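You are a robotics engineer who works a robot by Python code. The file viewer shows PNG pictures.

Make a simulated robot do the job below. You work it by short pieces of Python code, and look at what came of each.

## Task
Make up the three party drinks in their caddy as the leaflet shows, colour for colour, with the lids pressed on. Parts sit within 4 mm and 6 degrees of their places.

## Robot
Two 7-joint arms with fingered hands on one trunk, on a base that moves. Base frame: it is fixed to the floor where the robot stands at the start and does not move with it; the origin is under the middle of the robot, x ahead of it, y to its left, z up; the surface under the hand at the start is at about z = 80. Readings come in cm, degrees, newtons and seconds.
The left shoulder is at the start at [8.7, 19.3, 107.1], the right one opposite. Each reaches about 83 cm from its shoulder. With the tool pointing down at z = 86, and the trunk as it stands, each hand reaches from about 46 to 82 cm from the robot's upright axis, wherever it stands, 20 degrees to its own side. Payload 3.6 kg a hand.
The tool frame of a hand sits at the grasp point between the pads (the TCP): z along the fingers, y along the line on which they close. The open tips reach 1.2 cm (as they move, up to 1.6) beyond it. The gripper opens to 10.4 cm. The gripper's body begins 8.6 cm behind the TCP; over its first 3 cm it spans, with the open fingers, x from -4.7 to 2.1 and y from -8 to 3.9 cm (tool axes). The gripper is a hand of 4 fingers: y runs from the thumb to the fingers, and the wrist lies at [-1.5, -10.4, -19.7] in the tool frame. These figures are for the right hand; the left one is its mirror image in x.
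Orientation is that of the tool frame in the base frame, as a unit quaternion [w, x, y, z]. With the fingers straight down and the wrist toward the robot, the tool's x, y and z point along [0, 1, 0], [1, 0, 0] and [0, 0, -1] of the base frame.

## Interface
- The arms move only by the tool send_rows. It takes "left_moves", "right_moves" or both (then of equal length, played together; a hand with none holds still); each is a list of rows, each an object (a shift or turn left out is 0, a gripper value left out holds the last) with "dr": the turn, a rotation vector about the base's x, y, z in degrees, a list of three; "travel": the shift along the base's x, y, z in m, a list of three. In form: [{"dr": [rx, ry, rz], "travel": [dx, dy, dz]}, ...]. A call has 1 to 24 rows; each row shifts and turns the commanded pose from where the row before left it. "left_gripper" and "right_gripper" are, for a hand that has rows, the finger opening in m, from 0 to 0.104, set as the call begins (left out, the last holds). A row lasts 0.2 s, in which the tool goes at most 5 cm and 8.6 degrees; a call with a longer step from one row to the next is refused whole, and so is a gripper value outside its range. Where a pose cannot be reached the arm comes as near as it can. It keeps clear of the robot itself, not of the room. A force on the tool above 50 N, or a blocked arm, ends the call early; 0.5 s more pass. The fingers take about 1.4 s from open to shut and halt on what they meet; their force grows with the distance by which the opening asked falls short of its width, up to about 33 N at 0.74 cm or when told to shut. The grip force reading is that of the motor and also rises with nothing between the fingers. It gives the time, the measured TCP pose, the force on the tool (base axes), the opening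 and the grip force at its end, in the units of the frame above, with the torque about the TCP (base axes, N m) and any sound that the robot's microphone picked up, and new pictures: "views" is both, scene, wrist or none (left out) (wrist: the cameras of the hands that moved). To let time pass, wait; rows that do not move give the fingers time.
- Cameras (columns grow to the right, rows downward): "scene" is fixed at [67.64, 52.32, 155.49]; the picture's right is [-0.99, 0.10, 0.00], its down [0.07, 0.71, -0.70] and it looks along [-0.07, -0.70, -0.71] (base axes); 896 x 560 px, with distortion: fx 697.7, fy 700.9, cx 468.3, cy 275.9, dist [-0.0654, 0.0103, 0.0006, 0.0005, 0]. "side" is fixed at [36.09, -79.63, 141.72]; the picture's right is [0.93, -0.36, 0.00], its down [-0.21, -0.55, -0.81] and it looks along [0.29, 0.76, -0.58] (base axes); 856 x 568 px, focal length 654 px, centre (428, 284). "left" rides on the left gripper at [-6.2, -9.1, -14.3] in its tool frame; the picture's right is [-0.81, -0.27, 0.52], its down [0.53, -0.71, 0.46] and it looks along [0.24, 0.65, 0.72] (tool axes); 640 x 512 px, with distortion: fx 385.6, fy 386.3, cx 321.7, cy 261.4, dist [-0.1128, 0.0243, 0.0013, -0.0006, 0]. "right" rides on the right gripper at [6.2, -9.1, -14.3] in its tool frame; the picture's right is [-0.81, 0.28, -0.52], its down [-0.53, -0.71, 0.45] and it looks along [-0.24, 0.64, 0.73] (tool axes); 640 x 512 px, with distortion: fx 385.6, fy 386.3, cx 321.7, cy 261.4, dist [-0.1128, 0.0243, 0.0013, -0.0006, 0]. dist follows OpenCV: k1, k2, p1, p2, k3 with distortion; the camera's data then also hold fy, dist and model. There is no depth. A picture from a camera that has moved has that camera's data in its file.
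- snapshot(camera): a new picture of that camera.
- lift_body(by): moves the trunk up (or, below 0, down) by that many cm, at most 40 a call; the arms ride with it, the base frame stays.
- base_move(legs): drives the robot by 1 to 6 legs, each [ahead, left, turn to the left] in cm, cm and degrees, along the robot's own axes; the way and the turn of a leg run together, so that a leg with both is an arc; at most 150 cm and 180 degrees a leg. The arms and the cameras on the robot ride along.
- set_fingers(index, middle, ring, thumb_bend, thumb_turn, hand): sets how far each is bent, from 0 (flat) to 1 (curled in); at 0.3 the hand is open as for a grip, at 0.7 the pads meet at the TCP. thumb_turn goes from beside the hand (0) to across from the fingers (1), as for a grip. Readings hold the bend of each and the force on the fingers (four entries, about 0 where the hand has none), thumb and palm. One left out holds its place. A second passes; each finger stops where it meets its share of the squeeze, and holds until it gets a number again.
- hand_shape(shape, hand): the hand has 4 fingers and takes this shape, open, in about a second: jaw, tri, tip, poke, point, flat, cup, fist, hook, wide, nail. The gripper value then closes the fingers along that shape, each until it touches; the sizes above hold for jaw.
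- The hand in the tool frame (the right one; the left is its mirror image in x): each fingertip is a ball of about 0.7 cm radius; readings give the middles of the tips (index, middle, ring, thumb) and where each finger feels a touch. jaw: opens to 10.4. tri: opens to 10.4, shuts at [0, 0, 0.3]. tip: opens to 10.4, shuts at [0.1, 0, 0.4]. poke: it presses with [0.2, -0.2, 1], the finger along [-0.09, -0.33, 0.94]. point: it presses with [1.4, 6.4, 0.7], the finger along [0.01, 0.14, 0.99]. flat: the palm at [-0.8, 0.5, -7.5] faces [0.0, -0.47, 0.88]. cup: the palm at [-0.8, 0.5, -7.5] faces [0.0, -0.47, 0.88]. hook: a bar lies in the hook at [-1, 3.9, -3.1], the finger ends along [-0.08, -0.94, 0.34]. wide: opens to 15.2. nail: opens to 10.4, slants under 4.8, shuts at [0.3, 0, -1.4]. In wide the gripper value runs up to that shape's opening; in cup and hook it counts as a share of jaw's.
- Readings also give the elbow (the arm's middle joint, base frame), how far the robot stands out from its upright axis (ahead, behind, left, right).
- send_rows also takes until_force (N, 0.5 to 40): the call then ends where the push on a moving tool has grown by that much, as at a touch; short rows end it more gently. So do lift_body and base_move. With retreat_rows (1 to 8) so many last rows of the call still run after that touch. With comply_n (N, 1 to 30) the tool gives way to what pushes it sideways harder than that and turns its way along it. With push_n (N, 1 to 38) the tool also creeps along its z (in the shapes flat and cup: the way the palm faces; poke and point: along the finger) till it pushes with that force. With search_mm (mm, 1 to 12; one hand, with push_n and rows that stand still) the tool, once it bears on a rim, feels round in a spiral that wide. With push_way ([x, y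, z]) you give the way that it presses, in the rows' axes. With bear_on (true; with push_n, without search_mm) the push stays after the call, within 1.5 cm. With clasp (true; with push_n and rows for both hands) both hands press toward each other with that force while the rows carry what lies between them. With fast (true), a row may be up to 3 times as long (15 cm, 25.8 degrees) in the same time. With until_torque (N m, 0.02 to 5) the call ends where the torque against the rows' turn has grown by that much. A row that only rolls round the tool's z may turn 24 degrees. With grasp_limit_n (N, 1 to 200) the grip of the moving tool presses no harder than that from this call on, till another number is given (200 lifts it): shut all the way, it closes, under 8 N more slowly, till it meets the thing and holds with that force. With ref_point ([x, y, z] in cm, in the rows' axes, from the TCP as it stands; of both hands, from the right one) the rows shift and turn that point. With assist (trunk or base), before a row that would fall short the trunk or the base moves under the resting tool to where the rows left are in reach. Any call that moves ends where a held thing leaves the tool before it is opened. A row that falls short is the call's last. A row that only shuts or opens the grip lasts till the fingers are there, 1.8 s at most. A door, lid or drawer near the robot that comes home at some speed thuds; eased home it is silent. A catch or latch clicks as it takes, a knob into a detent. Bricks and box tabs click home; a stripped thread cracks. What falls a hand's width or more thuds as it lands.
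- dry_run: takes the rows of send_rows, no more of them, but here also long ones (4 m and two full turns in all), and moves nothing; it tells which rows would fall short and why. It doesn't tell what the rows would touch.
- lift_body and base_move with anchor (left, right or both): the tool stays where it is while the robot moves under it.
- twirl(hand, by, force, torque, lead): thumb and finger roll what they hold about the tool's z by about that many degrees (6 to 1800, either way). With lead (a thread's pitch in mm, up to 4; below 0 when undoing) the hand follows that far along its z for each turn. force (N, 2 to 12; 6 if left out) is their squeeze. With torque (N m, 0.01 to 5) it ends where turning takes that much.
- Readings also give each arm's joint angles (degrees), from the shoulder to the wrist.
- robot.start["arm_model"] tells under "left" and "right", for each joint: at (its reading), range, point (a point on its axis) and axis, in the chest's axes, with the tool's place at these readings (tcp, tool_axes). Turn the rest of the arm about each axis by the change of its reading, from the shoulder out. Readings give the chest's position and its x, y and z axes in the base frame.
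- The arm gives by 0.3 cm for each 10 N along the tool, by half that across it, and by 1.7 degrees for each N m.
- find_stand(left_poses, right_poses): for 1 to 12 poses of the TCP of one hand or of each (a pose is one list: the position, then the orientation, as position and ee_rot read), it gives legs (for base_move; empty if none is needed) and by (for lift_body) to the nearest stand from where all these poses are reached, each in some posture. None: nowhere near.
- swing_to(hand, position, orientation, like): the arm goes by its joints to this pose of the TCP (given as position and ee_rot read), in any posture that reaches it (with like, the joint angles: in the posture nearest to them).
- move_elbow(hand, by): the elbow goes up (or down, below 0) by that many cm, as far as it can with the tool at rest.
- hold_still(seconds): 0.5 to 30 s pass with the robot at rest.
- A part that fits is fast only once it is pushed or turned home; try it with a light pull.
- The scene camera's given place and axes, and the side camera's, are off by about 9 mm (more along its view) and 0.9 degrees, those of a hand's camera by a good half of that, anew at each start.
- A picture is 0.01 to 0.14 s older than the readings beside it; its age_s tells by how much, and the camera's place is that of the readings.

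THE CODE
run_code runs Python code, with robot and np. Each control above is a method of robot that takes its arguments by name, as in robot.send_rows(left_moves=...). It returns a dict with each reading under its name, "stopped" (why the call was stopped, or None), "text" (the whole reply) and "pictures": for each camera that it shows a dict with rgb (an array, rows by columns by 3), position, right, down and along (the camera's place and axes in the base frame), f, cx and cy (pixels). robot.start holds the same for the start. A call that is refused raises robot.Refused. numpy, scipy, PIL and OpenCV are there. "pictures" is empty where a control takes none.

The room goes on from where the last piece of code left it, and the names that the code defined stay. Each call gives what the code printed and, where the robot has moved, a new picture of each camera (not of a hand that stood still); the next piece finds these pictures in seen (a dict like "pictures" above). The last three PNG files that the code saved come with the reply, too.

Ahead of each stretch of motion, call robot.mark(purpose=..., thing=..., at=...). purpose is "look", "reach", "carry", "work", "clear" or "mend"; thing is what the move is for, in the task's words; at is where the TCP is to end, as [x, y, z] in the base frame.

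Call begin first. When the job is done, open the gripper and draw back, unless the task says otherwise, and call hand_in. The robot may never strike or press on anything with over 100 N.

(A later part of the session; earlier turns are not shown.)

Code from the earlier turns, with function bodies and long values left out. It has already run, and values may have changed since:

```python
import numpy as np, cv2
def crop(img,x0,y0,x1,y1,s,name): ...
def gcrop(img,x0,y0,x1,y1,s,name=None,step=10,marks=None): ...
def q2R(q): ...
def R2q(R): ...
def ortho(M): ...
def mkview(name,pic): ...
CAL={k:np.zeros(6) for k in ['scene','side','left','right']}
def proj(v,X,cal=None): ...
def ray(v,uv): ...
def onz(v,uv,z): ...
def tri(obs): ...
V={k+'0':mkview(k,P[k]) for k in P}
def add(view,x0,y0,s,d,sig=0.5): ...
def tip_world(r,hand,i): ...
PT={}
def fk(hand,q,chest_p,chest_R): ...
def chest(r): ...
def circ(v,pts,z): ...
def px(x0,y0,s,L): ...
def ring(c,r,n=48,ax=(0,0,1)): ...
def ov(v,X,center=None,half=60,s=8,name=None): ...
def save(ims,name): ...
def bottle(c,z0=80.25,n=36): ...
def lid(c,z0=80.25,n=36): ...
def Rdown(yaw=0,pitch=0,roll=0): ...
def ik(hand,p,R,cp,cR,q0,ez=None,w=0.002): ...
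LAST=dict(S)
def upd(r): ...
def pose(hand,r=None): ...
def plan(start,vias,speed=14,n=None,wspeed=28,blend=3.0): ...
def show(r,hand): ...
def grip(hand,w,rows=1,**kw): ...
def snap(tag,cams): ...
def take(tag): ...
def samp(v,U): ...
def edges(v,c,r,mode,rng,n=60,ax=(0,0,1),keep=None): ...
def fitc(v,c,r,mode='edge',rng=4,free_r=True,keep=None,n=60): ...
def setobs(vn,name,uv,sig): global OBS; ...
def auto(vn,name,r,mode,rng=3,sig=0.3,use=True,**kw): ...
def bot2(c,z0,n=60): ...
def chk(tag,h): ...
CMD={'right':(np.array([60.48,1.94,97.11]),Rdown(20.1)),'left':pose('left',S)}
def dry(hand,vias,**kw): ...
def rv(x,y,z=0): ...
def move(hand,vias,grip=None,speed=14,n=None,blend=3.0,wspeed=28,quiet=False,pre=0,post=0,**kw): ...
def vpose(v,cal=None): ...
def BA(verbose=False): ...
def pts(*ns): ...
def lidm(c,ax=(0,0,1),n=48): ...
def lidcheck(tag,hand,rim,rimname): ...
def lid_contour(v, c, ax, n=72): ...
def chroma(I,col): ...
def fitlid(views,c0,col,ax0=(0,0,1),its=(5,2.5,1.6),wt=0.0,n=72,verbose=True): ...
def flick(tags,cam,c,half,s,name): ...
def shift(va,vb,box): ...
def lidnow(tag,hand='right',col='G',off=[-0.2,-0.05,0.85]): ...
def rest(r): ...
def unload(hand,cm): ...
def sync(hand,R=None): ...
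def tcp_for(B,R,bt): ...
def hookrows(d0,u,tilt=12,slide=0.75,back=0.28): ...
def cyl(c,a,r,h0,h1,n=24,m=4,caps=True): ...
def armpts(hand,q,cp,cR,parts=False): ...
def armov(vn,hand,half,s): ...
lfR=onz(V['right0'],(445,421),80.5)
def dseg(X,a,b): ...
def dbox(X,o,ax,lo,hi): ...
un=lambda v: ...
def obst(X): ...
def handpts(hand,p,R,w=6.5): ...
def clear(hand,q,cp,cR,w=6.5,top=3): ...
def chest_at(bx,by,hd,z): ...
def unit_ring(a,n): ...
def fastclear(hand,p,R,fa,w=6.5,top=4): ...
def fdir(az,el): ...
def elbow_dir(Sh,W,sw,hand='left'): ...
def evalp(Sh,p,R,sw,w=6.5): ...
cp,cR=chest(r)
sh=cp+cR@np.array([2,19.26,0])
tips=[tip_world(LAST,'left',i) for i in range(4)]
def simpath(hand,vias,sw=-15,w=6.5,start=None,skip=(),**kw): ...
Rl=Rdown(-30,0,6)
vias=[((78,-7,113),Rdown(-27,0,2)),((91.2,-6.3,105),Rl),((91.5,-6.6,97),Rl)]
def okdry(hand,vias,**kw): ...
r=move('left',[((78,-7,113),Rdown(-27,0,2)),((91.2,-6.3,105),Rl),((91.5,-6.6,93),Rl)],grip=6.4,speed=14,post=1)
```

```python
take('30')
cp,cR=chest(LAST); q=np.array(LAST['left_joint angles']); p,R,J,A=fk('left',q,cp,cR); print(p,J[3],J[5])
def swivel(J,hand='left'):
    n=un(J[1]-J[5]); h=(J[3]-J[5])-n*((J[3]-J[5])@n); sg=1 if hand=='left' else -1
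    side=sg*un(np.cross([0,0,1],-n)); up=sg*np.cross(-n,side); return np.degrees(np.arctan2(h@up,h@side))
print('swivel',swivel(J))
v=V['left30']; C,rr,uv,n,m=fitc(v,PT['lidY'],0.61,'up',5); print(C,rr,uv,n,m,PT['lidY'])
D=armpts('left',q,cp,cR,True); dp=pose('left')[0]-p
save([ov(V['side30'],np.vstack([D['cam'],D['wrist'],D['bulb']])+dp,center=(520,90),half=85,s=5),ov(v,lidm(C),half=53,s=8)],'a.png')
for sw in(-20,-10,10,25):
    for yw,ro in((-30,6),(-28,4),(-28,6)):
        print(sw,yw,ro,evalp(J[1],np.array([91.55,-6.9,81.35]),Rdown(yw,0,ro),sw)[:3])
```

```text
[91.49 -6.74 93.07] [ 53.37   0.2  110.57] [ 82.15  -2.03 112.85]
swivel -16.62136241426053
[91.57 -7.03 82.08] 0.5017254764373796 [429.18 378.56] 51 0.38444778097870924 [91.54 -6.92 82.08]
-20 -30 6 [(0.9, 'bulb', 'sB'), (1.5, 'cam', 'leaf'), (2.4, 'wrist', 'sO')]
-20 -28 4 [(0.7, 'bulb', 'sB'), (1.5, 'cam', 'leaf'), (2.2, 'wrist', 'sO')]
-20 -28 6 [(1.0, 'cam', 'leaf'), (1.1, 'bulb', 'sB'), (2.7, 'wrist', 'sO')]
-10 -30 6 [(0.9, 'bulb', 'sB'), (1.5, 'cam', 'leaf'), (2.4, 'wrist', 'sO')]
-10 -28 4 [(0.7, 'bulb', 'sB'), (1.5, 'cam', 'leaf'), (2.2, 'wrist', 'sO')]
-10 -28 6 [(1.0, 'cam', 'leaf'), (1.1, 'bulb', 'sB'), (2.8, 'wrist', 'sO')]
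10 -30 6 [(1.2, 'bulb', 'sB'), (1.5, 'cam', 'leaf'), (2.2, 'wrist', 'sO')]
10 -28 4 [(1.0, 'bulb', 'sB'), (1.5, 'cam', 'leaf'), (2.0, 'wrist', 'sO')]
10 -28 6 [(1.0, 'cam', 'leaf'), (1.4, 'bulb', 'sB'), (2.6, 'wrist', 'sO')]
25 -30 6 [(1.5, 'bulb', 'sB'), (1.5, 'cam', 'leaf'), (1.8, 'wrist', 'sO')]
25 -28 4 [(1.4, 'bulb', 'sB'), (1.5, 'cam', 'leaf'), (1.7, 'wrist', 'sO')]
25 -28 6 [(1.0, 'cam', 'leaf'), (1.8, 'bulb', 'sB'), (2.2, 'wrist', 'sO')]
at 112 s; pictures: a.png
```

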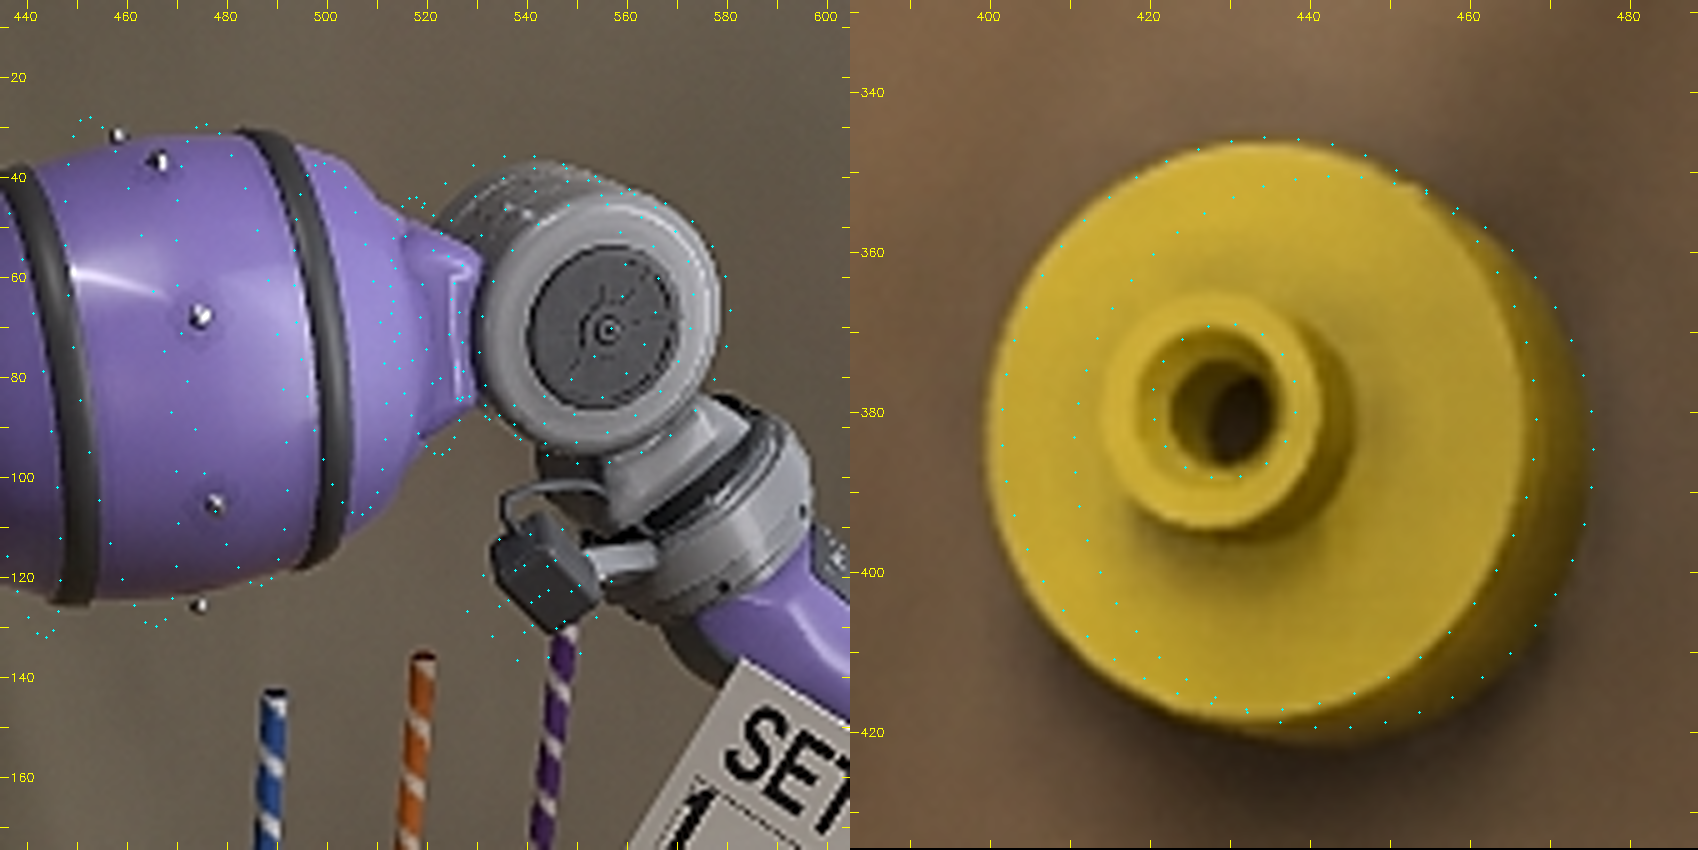

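```python
print(onz(v,(427.6,379.4),82.08))
r=upd(robot.move_elbow(hand='left',by=7)); show(r,'left')
r=move('left',[((91.55,-6.8,84.6),Rl)],speed=6,post=1)
cp,cR=chest(LAST); q=np.array(LAST['left_joint angles']); p,R,J,A=fk('left',q,cp,cR); print('swivel',swivel(J),clear('left',q,cp,cR,top=5))
```

```text
[91.64 -6.93 82.08]
t=113.7 stop=None left p=[91.51 -6.78 93.06] ypr=[-30.03   0.2    6.07] F=[-0.8, 0.0, 0.2] T=[0.02, 0.04, 0.02] w=6.45 gf=0.1 ff=[0.1, 0.0, 0.1, 0.0, 0.0, 0.1]
   tips [[-0.85, 3.9, 0.37], [0.91, 3.95, 0.38], [2.48, -0.68, -5.48], [-0.04, -4.02, 0.37]] q [127.3, 66.8, -109.5, 59.2, 108.6, -45.0, -25.8] elbow [53.72, 0.13, 116.68] chest [22.28, -38.08, 116.47] base [17.11, -35.91, -19.5]
t=116.0 stop=None left p=[91.67 -6.6  84.7 ] ypr=[-30.03   0.2    6.07] F=[-0.5, -1.1, -1.0] T=[0.03, 0.02, -0.04] w=6.45 gf=0.0 ff=[0.0, 0.1, 0.0, 0.0, 0.0, 0.0]
   tips [[-0.85, 3.9, 0.37], [0.91, 3.95, 0.38], [2.48, -0.68, -5.48], [-0.04, -4.02, 0.37]] q [116.0, 63.7, -109.8, 54.2, 117.1, -35.1, -33.1] elbow [54.58, -0.45, 113.27] chest [22.34, -38.11, 116.1] base [17.11, -35.91, -19.5]
   extra {"left joints allow a turn about the tool's z of": [20.0, 0.0]}
   cmd [91.55 -6.8  84.6 ]
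swivel 20.077475811379944 [(1.6, 'cam', 'leaf'), (2.4, 'wrist', 'sO'), (2.6, 'bulb', 'sB'), (2.6, 'hand', 'leaf'), (2.7, 'wrist', 'sB')]
at 116 s; pictures: scene, left, side
```

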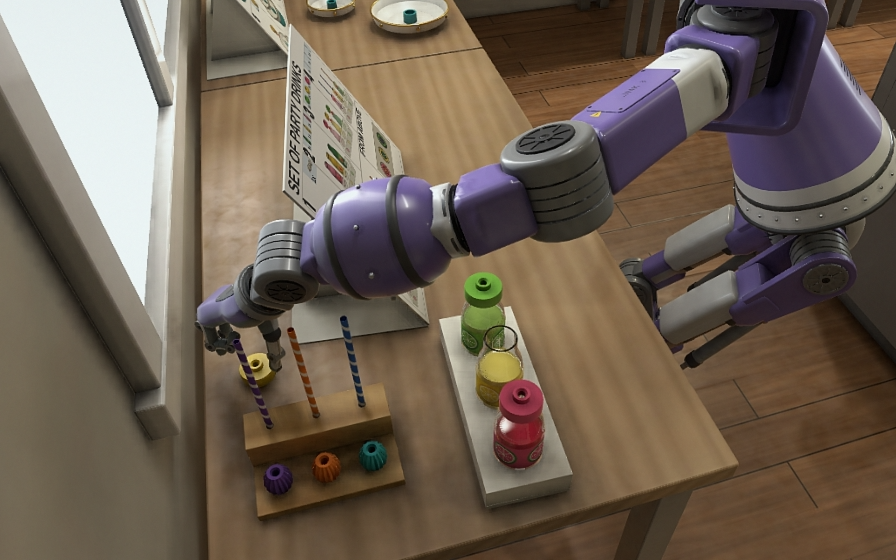

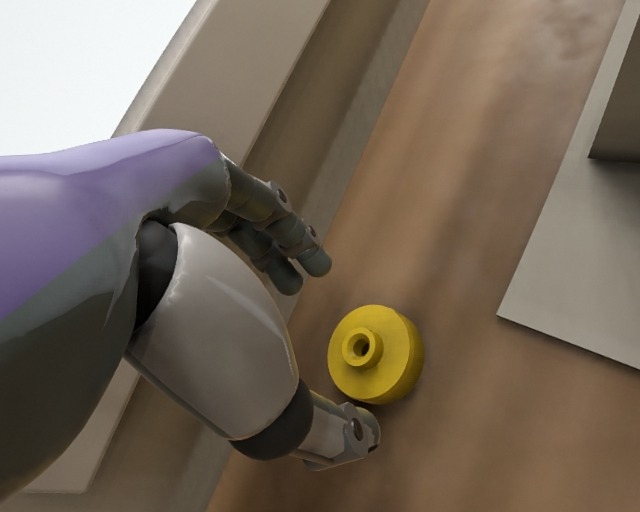

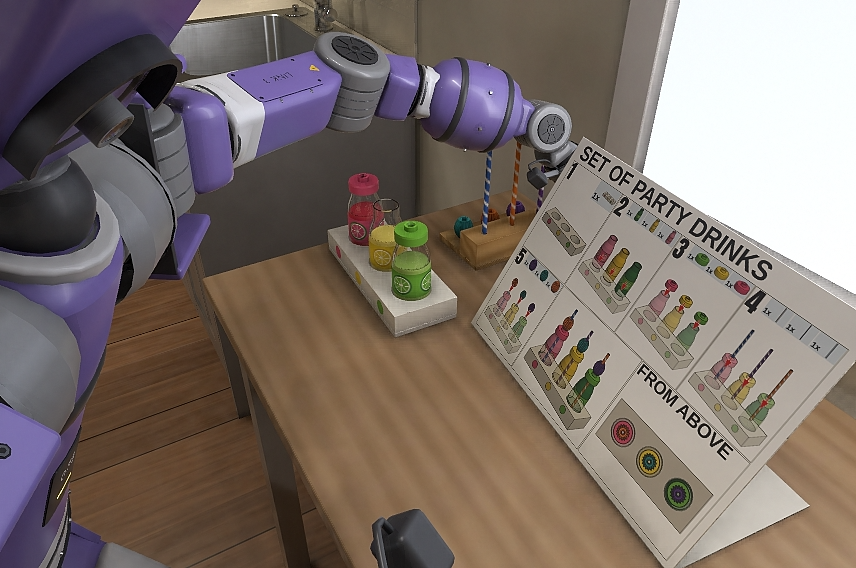

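```python
take('31')
v=V['left31']
gcrop(v['rgb'],320,295,430,410,9,'a.png',marks=proj(v,lidm(PT['lidY'])));
v=V['left28']; ns=['bT','bO','bP','sBt','sOt','sPt','rk00','rk01','rk10','rk11','pl0','pl1','lidY','c01','c11','si_t','si_b']
gcrop(v['rgb'],360,45,560,235,6,'b.png',marks=proj(v,np.array([PT[k] for k in ns])));
auto('left28','rY',1.82,'ridge',rng=3)
print(proj(V['left30'],onz(V['left0'],(501.5,59.5),80.3)),proj(V['left31'],onz(V['left0'],(501.5,59.5),80.3)))
save([gcrop(V['left30']['rgb'],510,335,560,385,8),gcrop(V['left31']['rgb'],475,290,525,340,8),gcrop(V['left28']['rgb'],470,305,520,355,8,marks=proj(V['left28'],PT['c01'][None]))],'c.png')
```

```text
left28 rY d [ 0.25 -0.03] r 1.84 n 60 med 0.17
[531.37 360.02] [499.03 313.68]
at 116 s; pictures: a.png, b.png, c.png
```

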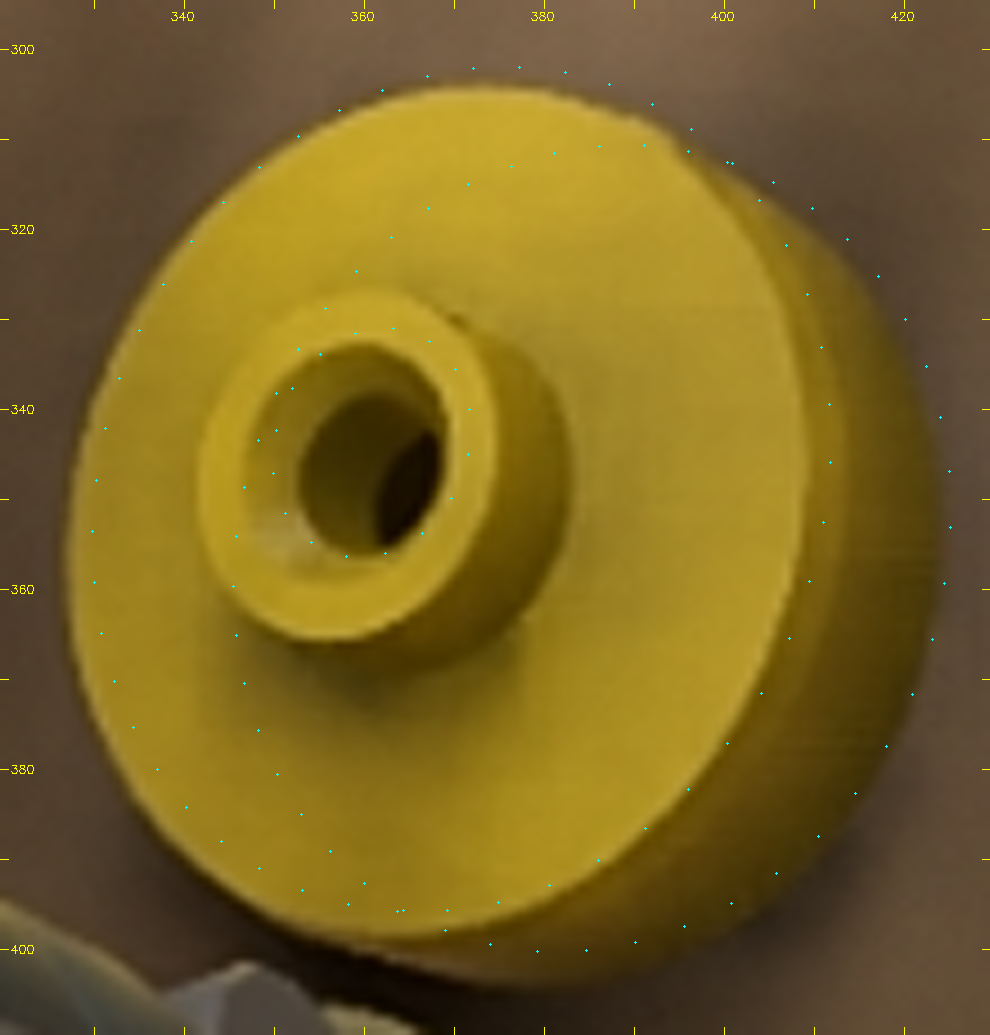

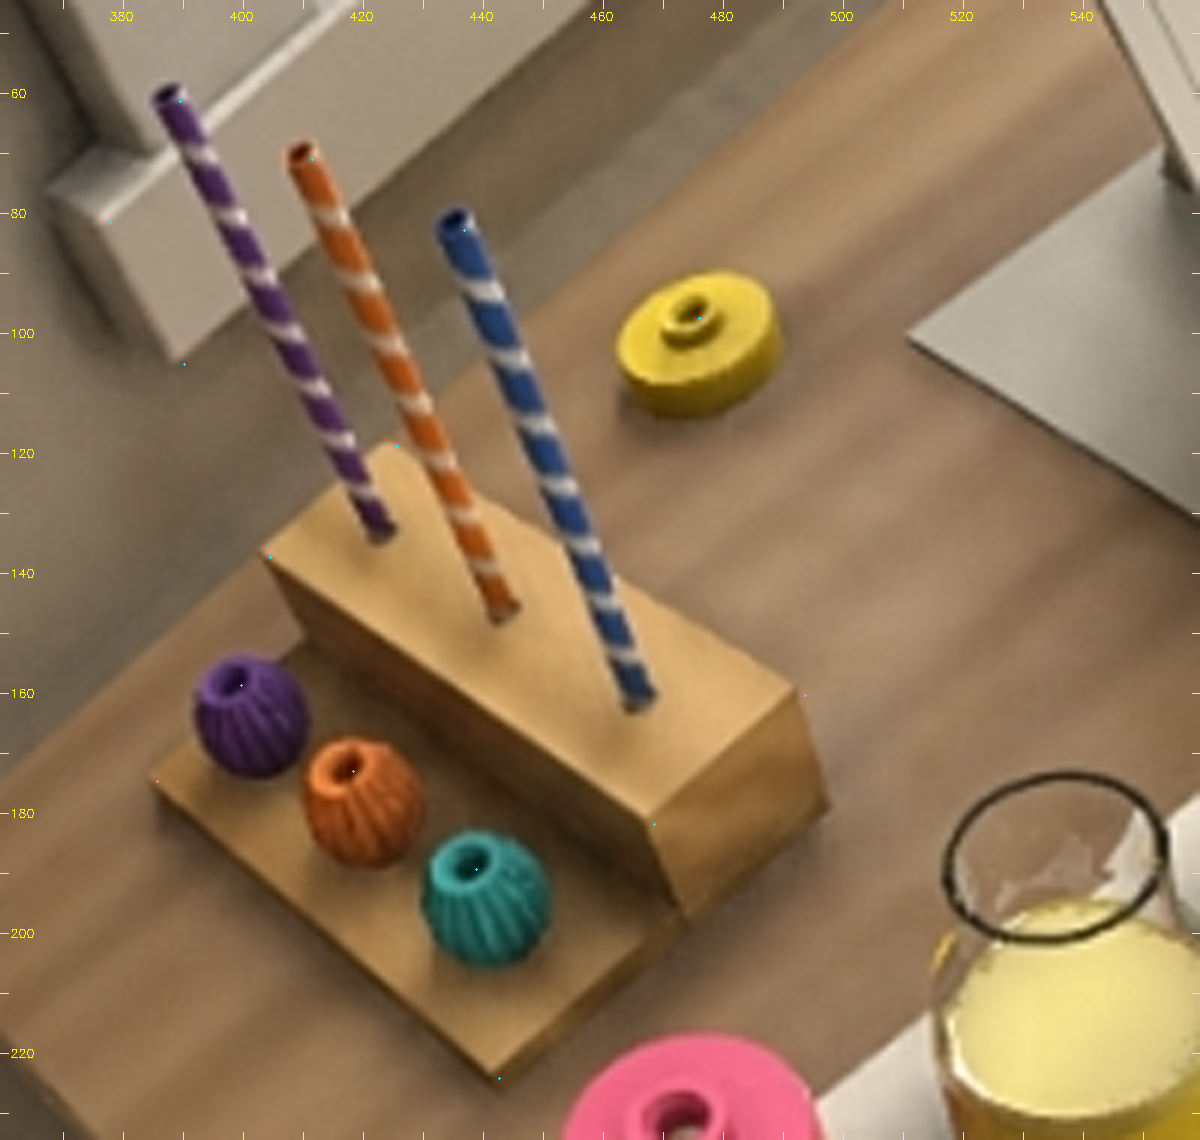

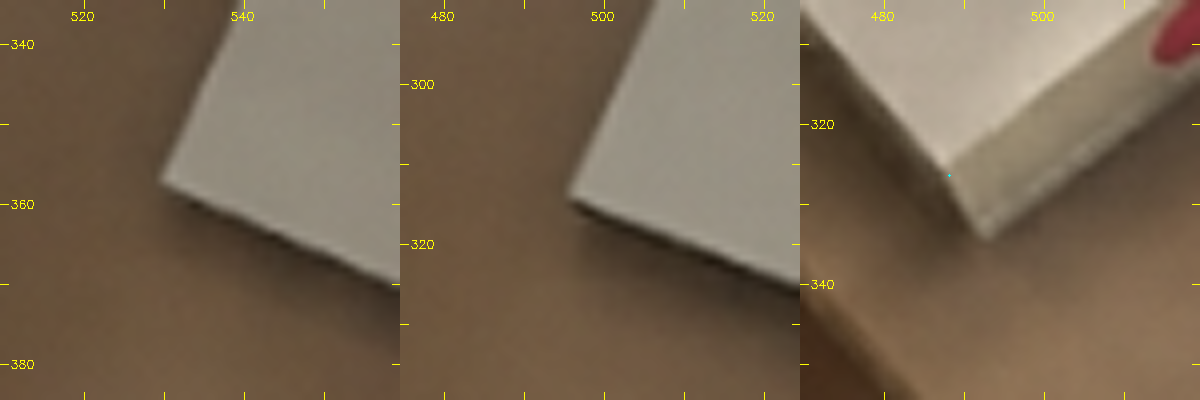

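```python
add('left31',320,295,9,dict(lidY=(347,465)),0.4); setobs('left30','lidY',(427.6,379.4),0.4)
add('left28',360,45,6,dict(sPt=(168,95),sOt=(302,152),sBt=(455,220),sPb=(381,533),sOb=(502,612),sBb=(637,701),bP=(232,680),bO=(346,765),bT=(470,862),rk11=(260,551),rk10=(388,439),rk00=(796,688),rk01=(646,817),pl0=(494,1071),pl1=(148,776),lidY=(691,310),si_t=(98,215),si_b=(175,360),lb=(905,335)))
add('left28',470,305,8,dict(c01=(944-800,170)))
add('left30',510,335,8,dict(lb=(160,179))); add('left31',475,290,8,dict(lb=(168,195))); add('left0',340,0,4,dict(lb=(648,240)))
add('left29',90,350,5,dict(sPt=(76,641),si_b=(366,453),rk10=(544,545),si_t=(222,428)),0.8)
BA(); print(CAL); pts('lidY','rY','rP','sBt','sOt','sPt','sBb','sOb','sPb','bT','bO','bP')
C=onz(V['left31'],(358.05,346.2),82.08); C0=V['left31'].pop('nu'); C2=onz(V['left31'],(358.05,346.2),82.08); V['left31']['nu']=C0; print(C,C2)
p=pose('left')[0]; print('meas',p,'cmd',CMD['left'][0])
t=(C+C2)/2+Rl@np.array([0,0.1,0]); t[2]=81.42; t[:2]-=0.5*(p-CMD['left'][0])[:2]; t[1]-=0.04
print(t, evalp(J[1],t,Rl,20))
r=move('left',[(t,Rl)],speed=3,until_force=4,post=1)
r=grip('left',0,rows=2,grasp_limit_n=27)
```

```text
rms 0.57 big: [('scene0', 'Rix0', [1.0, 1.1]), ('scene0', 'Lrg0', [0.6, -1.3]), ('side0', 'bO', [-0.9, 0.9]), ('right0', 'Rth0', [1.9, -5.1])]
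{'scene': array([-0.51,  0.06,  0.74, -0.05, -0.59,  0.58]), 'side': array([ 0.26,  0.7 ,  1.35, -0.11, -0.26, -0.58]), 'left': array([-0.25,  0.28,  1.89,  0.08,  0.21,  0.32]), 'right': array([-0.07,  0.16, -0.74, -0.12, -0.07,  0.15])}
{'lidY': [91.56, -6.85, 82.11], 'rY': [60.34, 1.98, 93.75], 'rP': [59.34, 10.32, 93.76], 'sBt': [77.05, 3.01, 100.5], 'sOt': [82.48, 3.96, 100.5], 'sPt': [87.91, 4.94, 100.47], 'sBb': [77.11, 3.05, 84.93], 'sOb': [82.54, 3.99, 84.94], 'sPb': [87.98, 4.93, 84.94], 'bT': [76.0, 8.92, 84.57], 'bO': [81.43, 9.85, 84.56], 'bP': [86.88, 10.82, 84.56]}
[91.58 -6.84 82.08] [91.56 -6.76 82.08]
meas [91.67 -6.6  84.7 ] cmd [91.55 -6.8  84.6 ]
[91.59 -6.99 81.42] [(1.4, 'bulb', 'sB'), (1.4, 'cam', 'leaf'), (2.2, 'wrist', 'sO'), (3.4, 'hand', 'win')]
t=118.0 stop=None left p=[91.66 -6.86 81.51] ypr=[-30.03   0.16   5.92] F=[-0.4, -0.5, -0.4] T=[0.01, 0.02, 0.02] w=6.45 gf=0.1 ff=[0.1, 0.0, 0.0, 0.1, 0.0, 0.0]
   tips [[-0.85, 3.9, 0.37], [0.91, 3.95, 0.38], [2.48, -0.68, -5.48], [-0.04, -4.02, 0.37]] q [109.9, 61.2, -106.9, 50.4, 120.3, -32.6, -36.8] elbow [55.43, -2.15, 111.33] chest [22.33, -38.11, 116.1] base [17.11, -35.91, -19.5]
   extra {"left joints allow a turn about the tool's z of": [20.0, 0.0]}
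   cmd [91.59 -6.99 81.42]
t=119.7 stop=None left p=[91.65 -6.84 81.5 ] ypr=[-30.03   0.2    6.07] F=[0.0, 0.5, -0.3] T=[-0.02, 0.0, -0.04] w=3.52 gf=25.0 ff=[11.4, 10.4, 0.0, 0.1, 22.3, 0.0]
   tips [[-0.92, 2.51, 0.41], [0.9, 2.47, 0.46], [2.49, -0.71, -5.85], [-0.02, -2.88, 0.29]] q [109.9, 61.3, -107.0, 50.4, 120.3, -32.6, -36.8] elbow [55.43, -2.15, 111.33] chest [22.33, -38.11, 116.1] base [17.1, -35.91, -19.5]
   extra {'left_mean force': [-0.04, 0.03, 0.18], 'left_touch': [[-0.79, 2.1, 0.38], [0.71, 2.07, 0.42], None, [0.07, -2.26, 0.3]], 'right_mean force': [-0.13, 0.2, -0.03], "left joints allow a turn about the tool's z of": [20.0, 0.0]}
at 120 s; pictures: scene, left, side
```

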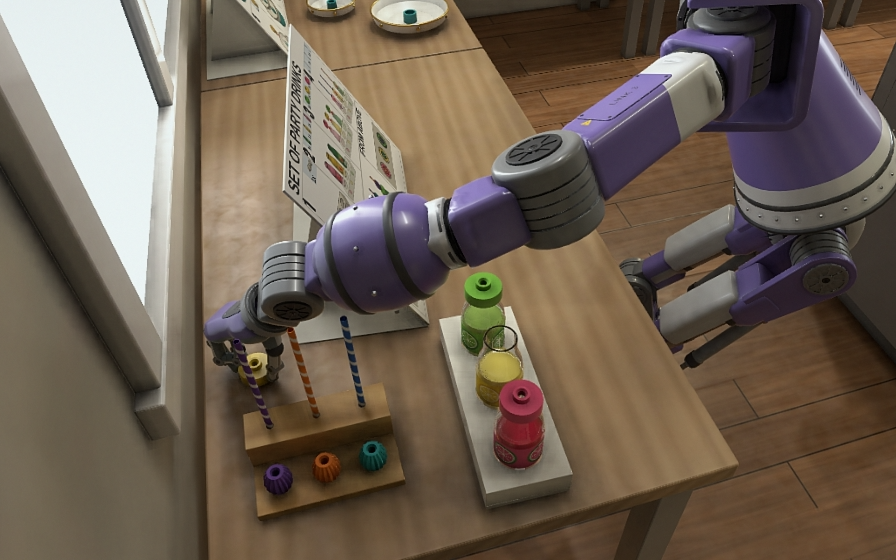

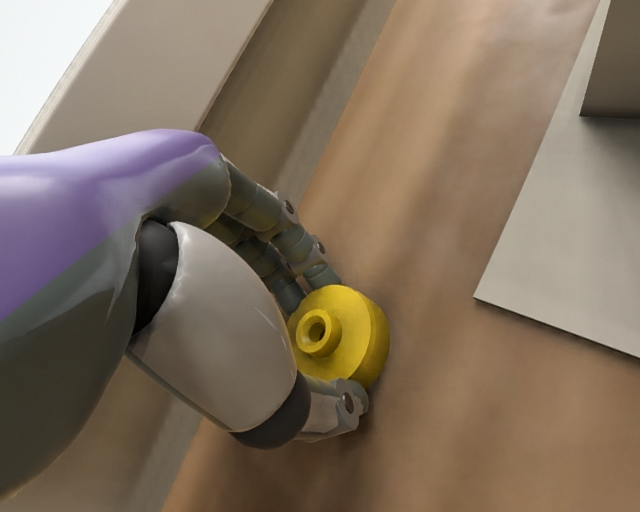

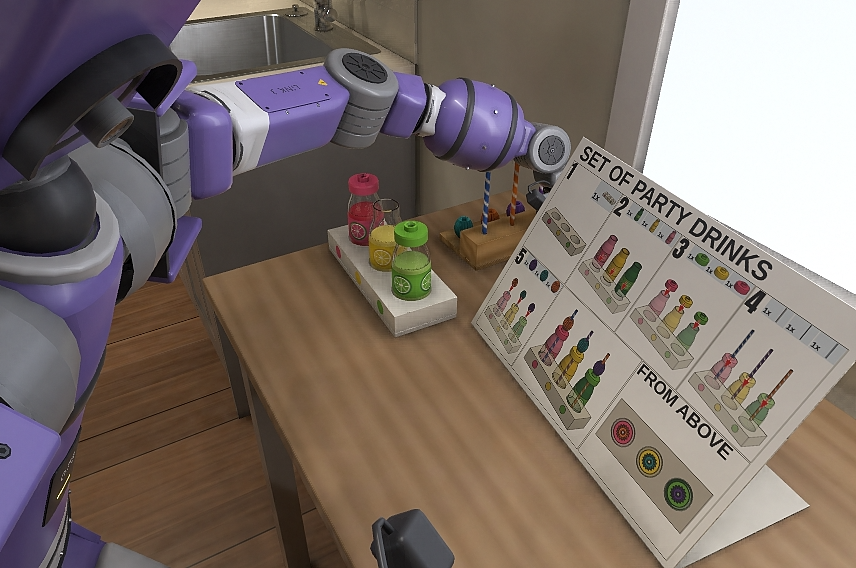

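```python
take('32'); p,R=pose('left'); v=V['left32']
c,ax=fitlid([v],np.array([91.6,-6.85,82.1]),'Y',wt=60)
Cc=onz(v,proj(v,c),82.1); print(Cc)
bt=R.T@(Cc-[0,0,2.13]-p); at=R.T@np.array([0,0,1.]); print('lid bottom in tool',bt,at)
yaw=0; u=np.array([1.,0,0]); Rlev=rv(0,0,30)@Rl; Rh=rv(0,12,0)@Rlev
B=PT['rY']+0.45*u; B[2]=93.75+1.1; t=tcp_for(B,Rh,bt); p=CMD['left'][0]
vias=[((p[0],p[1]+0.2,104),Rl),((84,-5.5,107),Rl),((t[0]+2,t[1]-0.5,101),Rh),(t,Rh)]
for o in simpath('left',vias,sw=15,w=4.5): print(o)
print(okdry('left',vias))
```

```text
collar [91.47 -7.07 82.48] bottom [91.43 -6.99 80.35] tilt deg [ 1.03 -1.91] n 96 med 0.14
[91.81 -7.01 82.1 ]
lid bottom in tool [-0.22  0.23  1.51] [ 0.11 -0.   -0.99]
([91.6, -7.0, 81.4], np.float64(56.7), [(1.3, 'bulb', 'sB'), (1.4, 'cam', 'leaf'), (2.3, 'wrist', 'sO')])
([91.6, -7.0, 81.9], np.float64(56.6), [(1.4, 'bulb', 'sB'), (1.4, 'cam', 'leaf'), (2.7, 'wrist', 'sO')])
([91.6, -7.0, 83.1], np.float64(56.3), [(1.3, 'cam', 'leaf'), (2.1, 'bulb', 'sB'), (3.0, 'wrist', 'sO')])
([91.6, -7.0, 85.1], np.float64(55.9), [(1.2, 'cam', 'leaf'), (3.0, 'wrist', 'sB'), (3.0, 'wrist', 'sO')])
([91.6, -6.9, 87.6], np.float64(55.5), [(1.4, 'cam', 'leaf'), (3.6, 'hand', 'win'), (3.7, 'wrist', 'sO')])
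([91.6, -6.9, 90.5], np.float64(55.2), [(2.4, 'cam', 'leaf'), (3.6, 'hand', 'win'), (5.7, 'flange', 'sO')])
([91.6, -6.9, 93.4], np.float64(55.0), [(3.5, 'hand', 'win'), (3.6, 'hand', 'leaf'), (5.7, 'hand', 'wall')])
([91.6, -6.9, 96.3], np.float64(55.0), [(3.5, 'hand', 'win'), (4.8, 'hand', 'leaf'), (5.7, 'hand', 'wall')])
([91.6, -6.8, 99.2], np.float64(55.1), [(3.5, 'hand', 'win'), (5.7, 'hand', 'leaf'), (5.7, 'hand', 'wall')])
([91.5, -6.8, 102.1], np.float64(55.3), [(3.6, 'hand', 'win'), (5.8, 'hand', 'wall'), (6.0, 'hand', 'leaf')])
([90.3, -6.6, 104.2], np.float64(54.6), [(4.7, 'hand', 'win'), (5.8, 'hand', 'leaf'), (6.9, 'hand', 'wall')])
([87.9, -6.2, 105.4], np.float64(52.8), [(5.7, 'hand', 'leaf'), (7.0, 'hand', 'win'), (8.8, 'hand', 'sO')])
([85.3, -5.7, 106.4], np.float64(50.7), [(4.2, 'hand', 'leaf'), (8.5, 'hand', 'sO'), (9.3, 'hand', 'sB')])
([82.6, -5.0, 106.5], np.float64(48.6), [(3.4, 'hand', 'leaf'), (7.8, 'hand', 'sB'), (8.4, 'hand', 'sO')])
([79.9, -4.1, 105.8], np.float64(46.5), [(4.1, 'hand', 'leaf'), (6.5, 'hand', 'sB'), (8.4, 'hand', 'sO')])
([77.2, -3.2, 105.1], np.float64(44.4), [(5.6, 'hand', 'leaf'), (5.9, 'hand', 'sB'), (7.3, 'hand', 'sO')])
([74.6, -2.4, 104.3], np.float64(42.4), [(4.9, 'hand', 'sB'), (7.2, 'hand', 'sO'), (7.4, 'hand', 'leaf')])
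([71.9, -1.5, 103.6], np.float64(40.5), [(3.9, 'hand', 'sB'), (8.1, 'hand', 'sO'), (9.3, 'hand', 'leaf')])
([69.2, -0.6, 102.8], np.float64(38.7), [(4.6, 'hand', 'sB'), (8.7, 'hand', 'rY'), (9.5, 'hand', 'rG')])
([66.5, 0.3, 102.0], np.float64(36.9), [(6.3, 'hand', 'sB'), (6.9, 'hand', 'rY'), (8.5, 'hand', 'rG')])
([64.0, 1.2, 101.2], np.float64(35.4), [(5.5, 'hand', 'rY'), (7.7, 'hand', 'rG'), (8.0, 'hand', 'sB')])
([62.4, 1.7, 99.7], np.float64(34.2), [(4.0, 'hand', 'rY'), (6.4, 'hand', 'rG'), (7.9, 'hand', 'rP')])
([61.6, 1.9, 97.9], np.float64(33.5), [(2.4, 'hand', 'rY'), (5.3, 'hand', 'rG'), (6.5, 'hand', 'rP')])
([61.1, 2.0, 96.8], np.float64(33.1), [(1.2, 'hand', 'rY'), (4.7, 'hand', 'rG'), (5.7, 'hand', 'rP')])
([60.9, 2.0, 96.4], np.float64(32.9), [(0.8, 'hand', 'rY'), (4.6, 'hand', 'rG'), (5.4, 'hand', 'rP')])
True
at 120 s; pictures: scene, side
```

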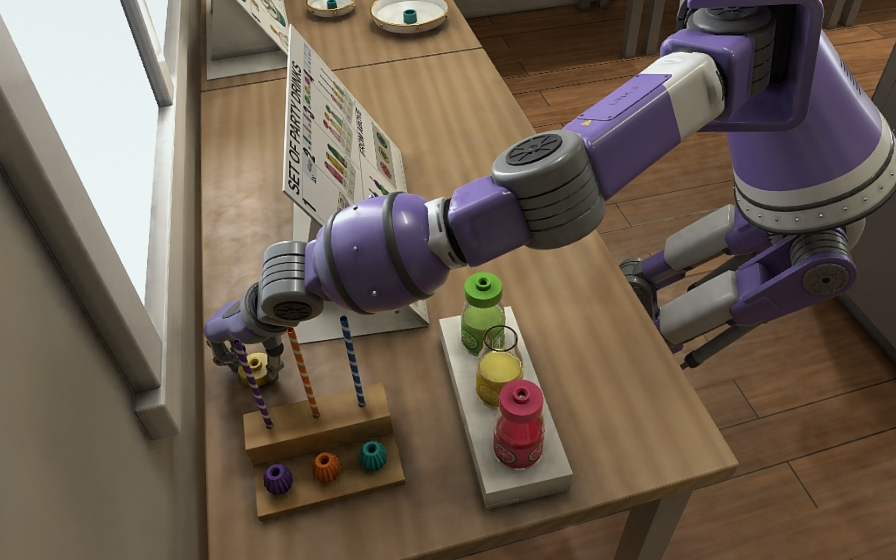

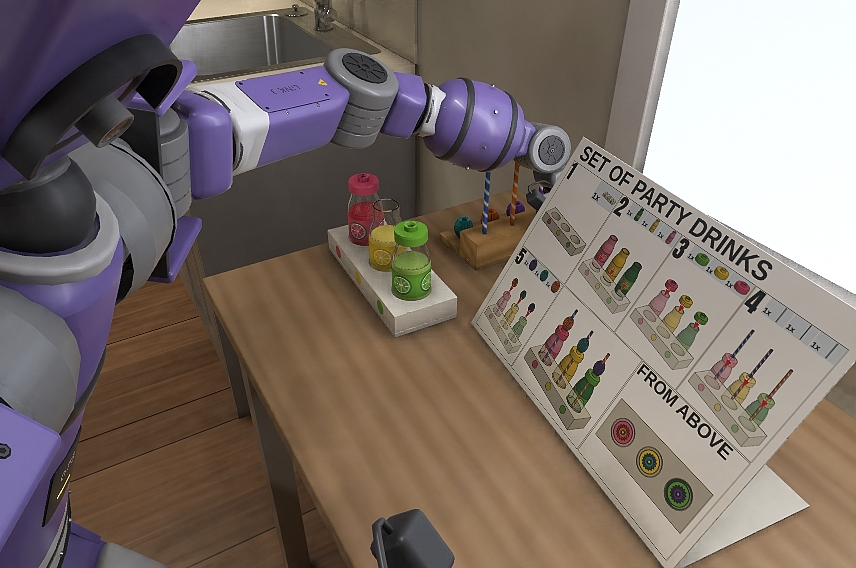

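```python
robot.mark(purpose='carry',thing='yellow lid',at=[float(PT['rY'][0]),float(PT['rY'][1]),94.0])
r=move('left',[((p[0],p[1]+0.3,96),Rl)],speed=8)
assert r['left_grip_width']>3 and not r['stopped']
r=move('left',vias,speed=14,post=2)
snap('33',['scene','side','left']); p,R=pose('left')
c0=p+R@(bt+2.13*at)
c,ax=fitlid([V[k+'33'] for k in('scene','side')],c0,'Y',R@at); c2,ax2=fitlid([V['left33']],c,'Y',R@at); print('pred',c0,p+R@bt,'want',B)
X=np.vstack([lidm(c,ax),ring(PT['rY'],1.82,30)])
save([ov(V['scene33'],X,half=32,s=9),ov(V['side33'],X,half=32,s=9),ov(V['left33'],X,half=72,s=4)],'a.png')
```

```text
t=122.7 stop=None left p=[91.57 -6.64 96.07] ypr=[-30.03   0.2    6.07] F=[-1.1, 1.3, 0.0] T=[-0.02, -0.01, -0.01] w=3.22 gf=26.6 ff=[13.3, 12.1, 0.1, 0.0, 26.4, 0.0]
   tips [[-0.97, 2.52, 0.4], [0.93, 2.44, 0.45], [2.59, -0.35, -6.49], [-0.02, -2.88, 0.29]] q [130.7, 66.6, -109.6, 58.7, 107.9, -48.6, -25.5] elbow [53.47, 0.45, 117.8] chest [22.28, -37.89, 116.78] base [17.11, -35.91, -19.5]
   extra {'left_touch': [[-0.78, 2.08, 0.38], [0.72, 2.12, 0.47], None, [0.04, -2.27, 0.36]], "left joints allow a turn about the tool's z of": [20.0, -120.0]}
   cmd [91.59 -6.69 96.  ]
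t=126.7 stop=None left p=[60.95  2.02 96.42] ypr=[-0.08 12.03  6.18] F=[0.0, -0.4, -0.4] T=[0.01, -0.01, 0.01] w=3.28 gf=27.5 ff=[15.4, 13.4, 0.0, 0.0, 27.2, 0.1]
   tips [[-0.82, 2.46, 0.46], [0.93, 2.44, 0.45], [2.59, -0.35, -6.49], [-0.02, -2.88, 0.29]] q [144.1, 120.8, -99.8, 124.9, 71.8, -86.1, 19.8] elbow [28.51, 10.3, 109.64] chest [22.28, -37.9, 116.78] base [17.1, -35.91, -19.5]
   extra {'left_mean force': [0.02, 0.88, 0.11], 'left_touch': [[-0.74, 2.1, 0.3], [0.82, 2.03, 0.39], None, [-0.02, -2.27, 0.27]], 'right_mean force': [-0.07, -0.19, -0.09], "left joints allow a turn about the tool's z of": [120.0, -60.0]}
   cmd [60.88  2.04 96.39]
collar [61.1   2.01 97.09] bottom [60.67  2.13 95.01] tilt deg [11.83 -3.26] n 107 med 0.23
collar [61.    1.94 97.63] bottom [60.48  2.   95.57] tilt deg [14.43 -1.83] n 90 med 0.12
pred [61.29  1.96 96.96] [60.86  1.96 94.88] want [60.79  1.98 94.85]
at 127 s; pictures: scene, left, side, a.png
```

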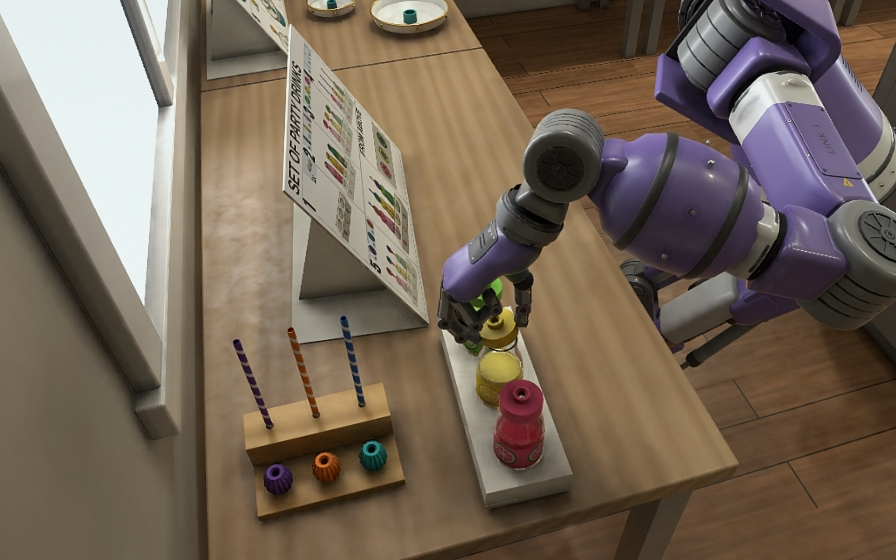

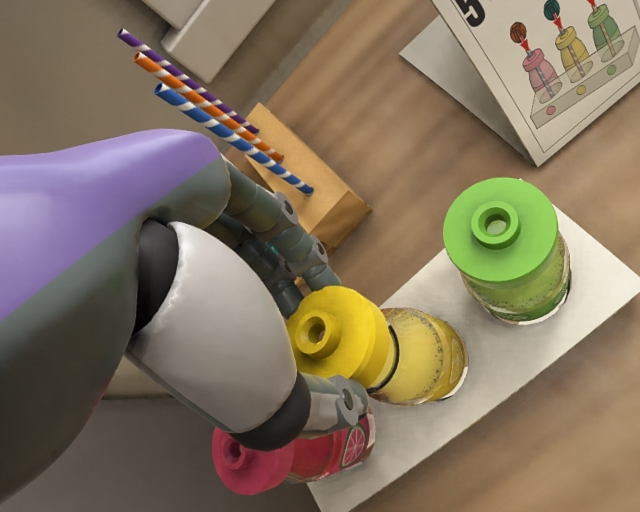

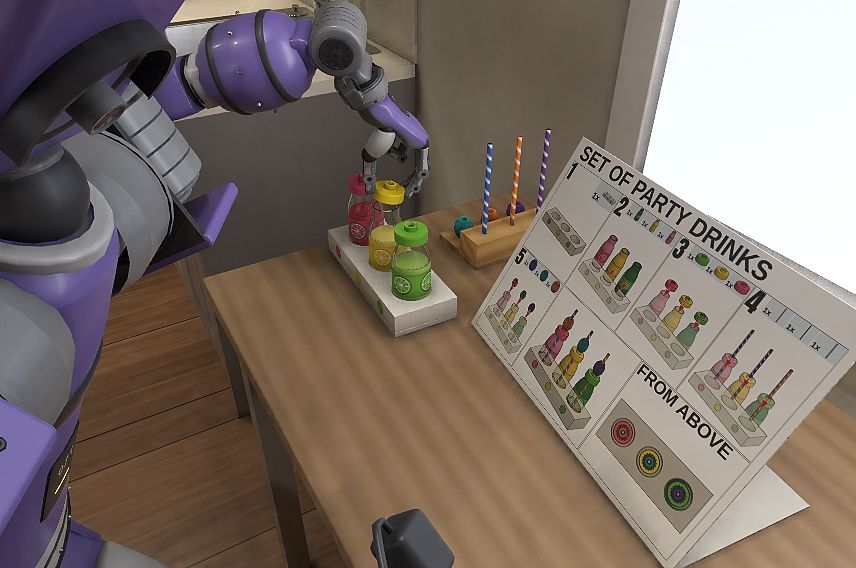

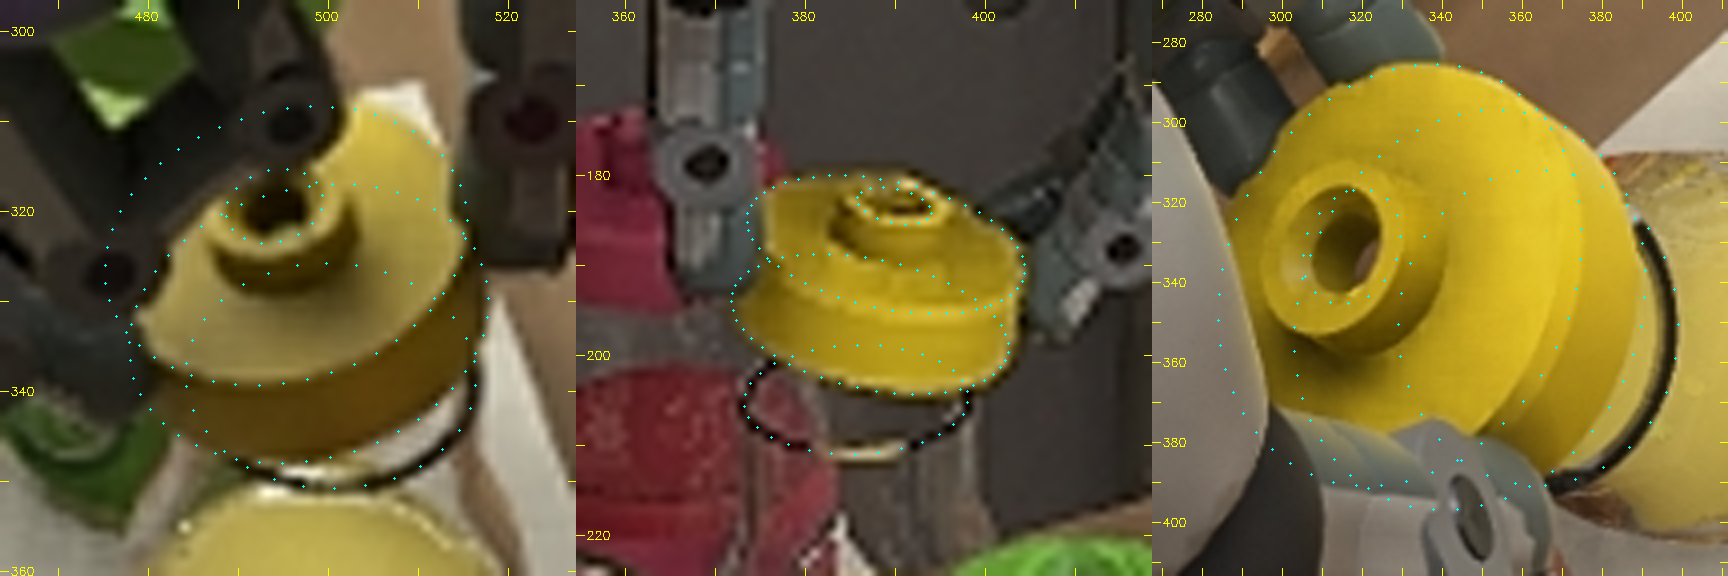

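```python
rows=hookrows([0.11,-0.14,-1.12],u,tilt=13)
rows[0]['dr']=[-1.3,0,0]; rows[1]['dr']=[-1.0,0,0]
ref=(np.array([60.68,2.12,95.0])+rv(0,13)@np.array([2.0,0,0])-p)
robot.mark(purpose='work',thing='yellow lid',at=[float(PT['rY'][0]),float(PT['rY'][1]),94.0])
r=upd(robot.send_rows(left_moves=rows,ref_point=ref.tolist(),until_force=6)); show(r,'left')
if r['left_position'][2]<94.35:
    r=upd(robot.send_rows(left_moves=[{} for _ in range(8)],push_n=26,push_way=[0,0,-1])); show(r,'left'); rest(r)
```

```text
t=131.1 stop=stopped in row 19 (left hand): the force on the tool changed by as much as was asked; the commanded pose now lies on the row's line, as far along as the tool got left p=[60.19  1.98 94.01] ypr=[-0.6  -0.95  3.73] F=[0.0, 1.2, 1.8] T=[0.03, 0.05, -0.02] w=3.28 gf=26.5 ff=[16.4, 14.3, 0.0, 0.0, 27.6, 0.0]
   tips [[-0.97, 2.52, 0.38], [0.87, 2.43, 0.38], [2.59, -0.35, -6.49], [-0.15, -2.85, 0.27]] q [145.6, 134.6, -104.8, 132.0, 64.8, -70.5, 16.6] elbow [22.37, 7.94, 106.23] chest [22.13, -38.16, 116.94] base [17.1, -35.91, -19.5]
   extra {'left_touch': [[-0.73, 2.05, 0.35], [0.65, 2.12, 0.36], None, [-0.04, -2.41, 0.33]], "left joints allow a turn about the tool's z of": [150.0, -90.0], 'stopped in row 19 (left hand)': "the force on the tool changed by as much as was asked; the commanded pose now lies on the row's line, as far along as the tool got"}
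t=132.8 stop=None left p=[60.28  1.88 93.67] ypr=[-0.62 -1.6   3.9 ] F=[-1.2, 0.8, 26.7] T=[0.02, 0.04, 0.13] w=3.36 gf=26.8 ff=[13.8, 15.5, 0.1, 0.0, 30.0, 0.0]
   tips [[-0.92, 2.34, 0.37], [0.95, 2.32, 0.32], [2.59, -0.35, -6.49], [0.09, -2.9, 0.31]] q [145.3, 134.9, -105.8, 132.1, 63.6, -68.8, 17.0] elbow [22.02, 8.13, 106.45] chest [22.04, -38.17, 116.92] base [17.1, -35.91, -19.5]
   extra {'left_mean force': [-0.88, 2.18, 20.19], 'left_touch': [[-0.78, 1.94, 0.43], [0.72, 2.01, 0.3], None, [0.12, -2.39, 0.27]], 'right_mean force': [0.0, 0.15, 0.04], "left joints allow a turn about the tool's z of": [160.0, -100.0], 'heard': 'snap'}
['heard: snap']
at 133 s; pictures: scene, left, side
```

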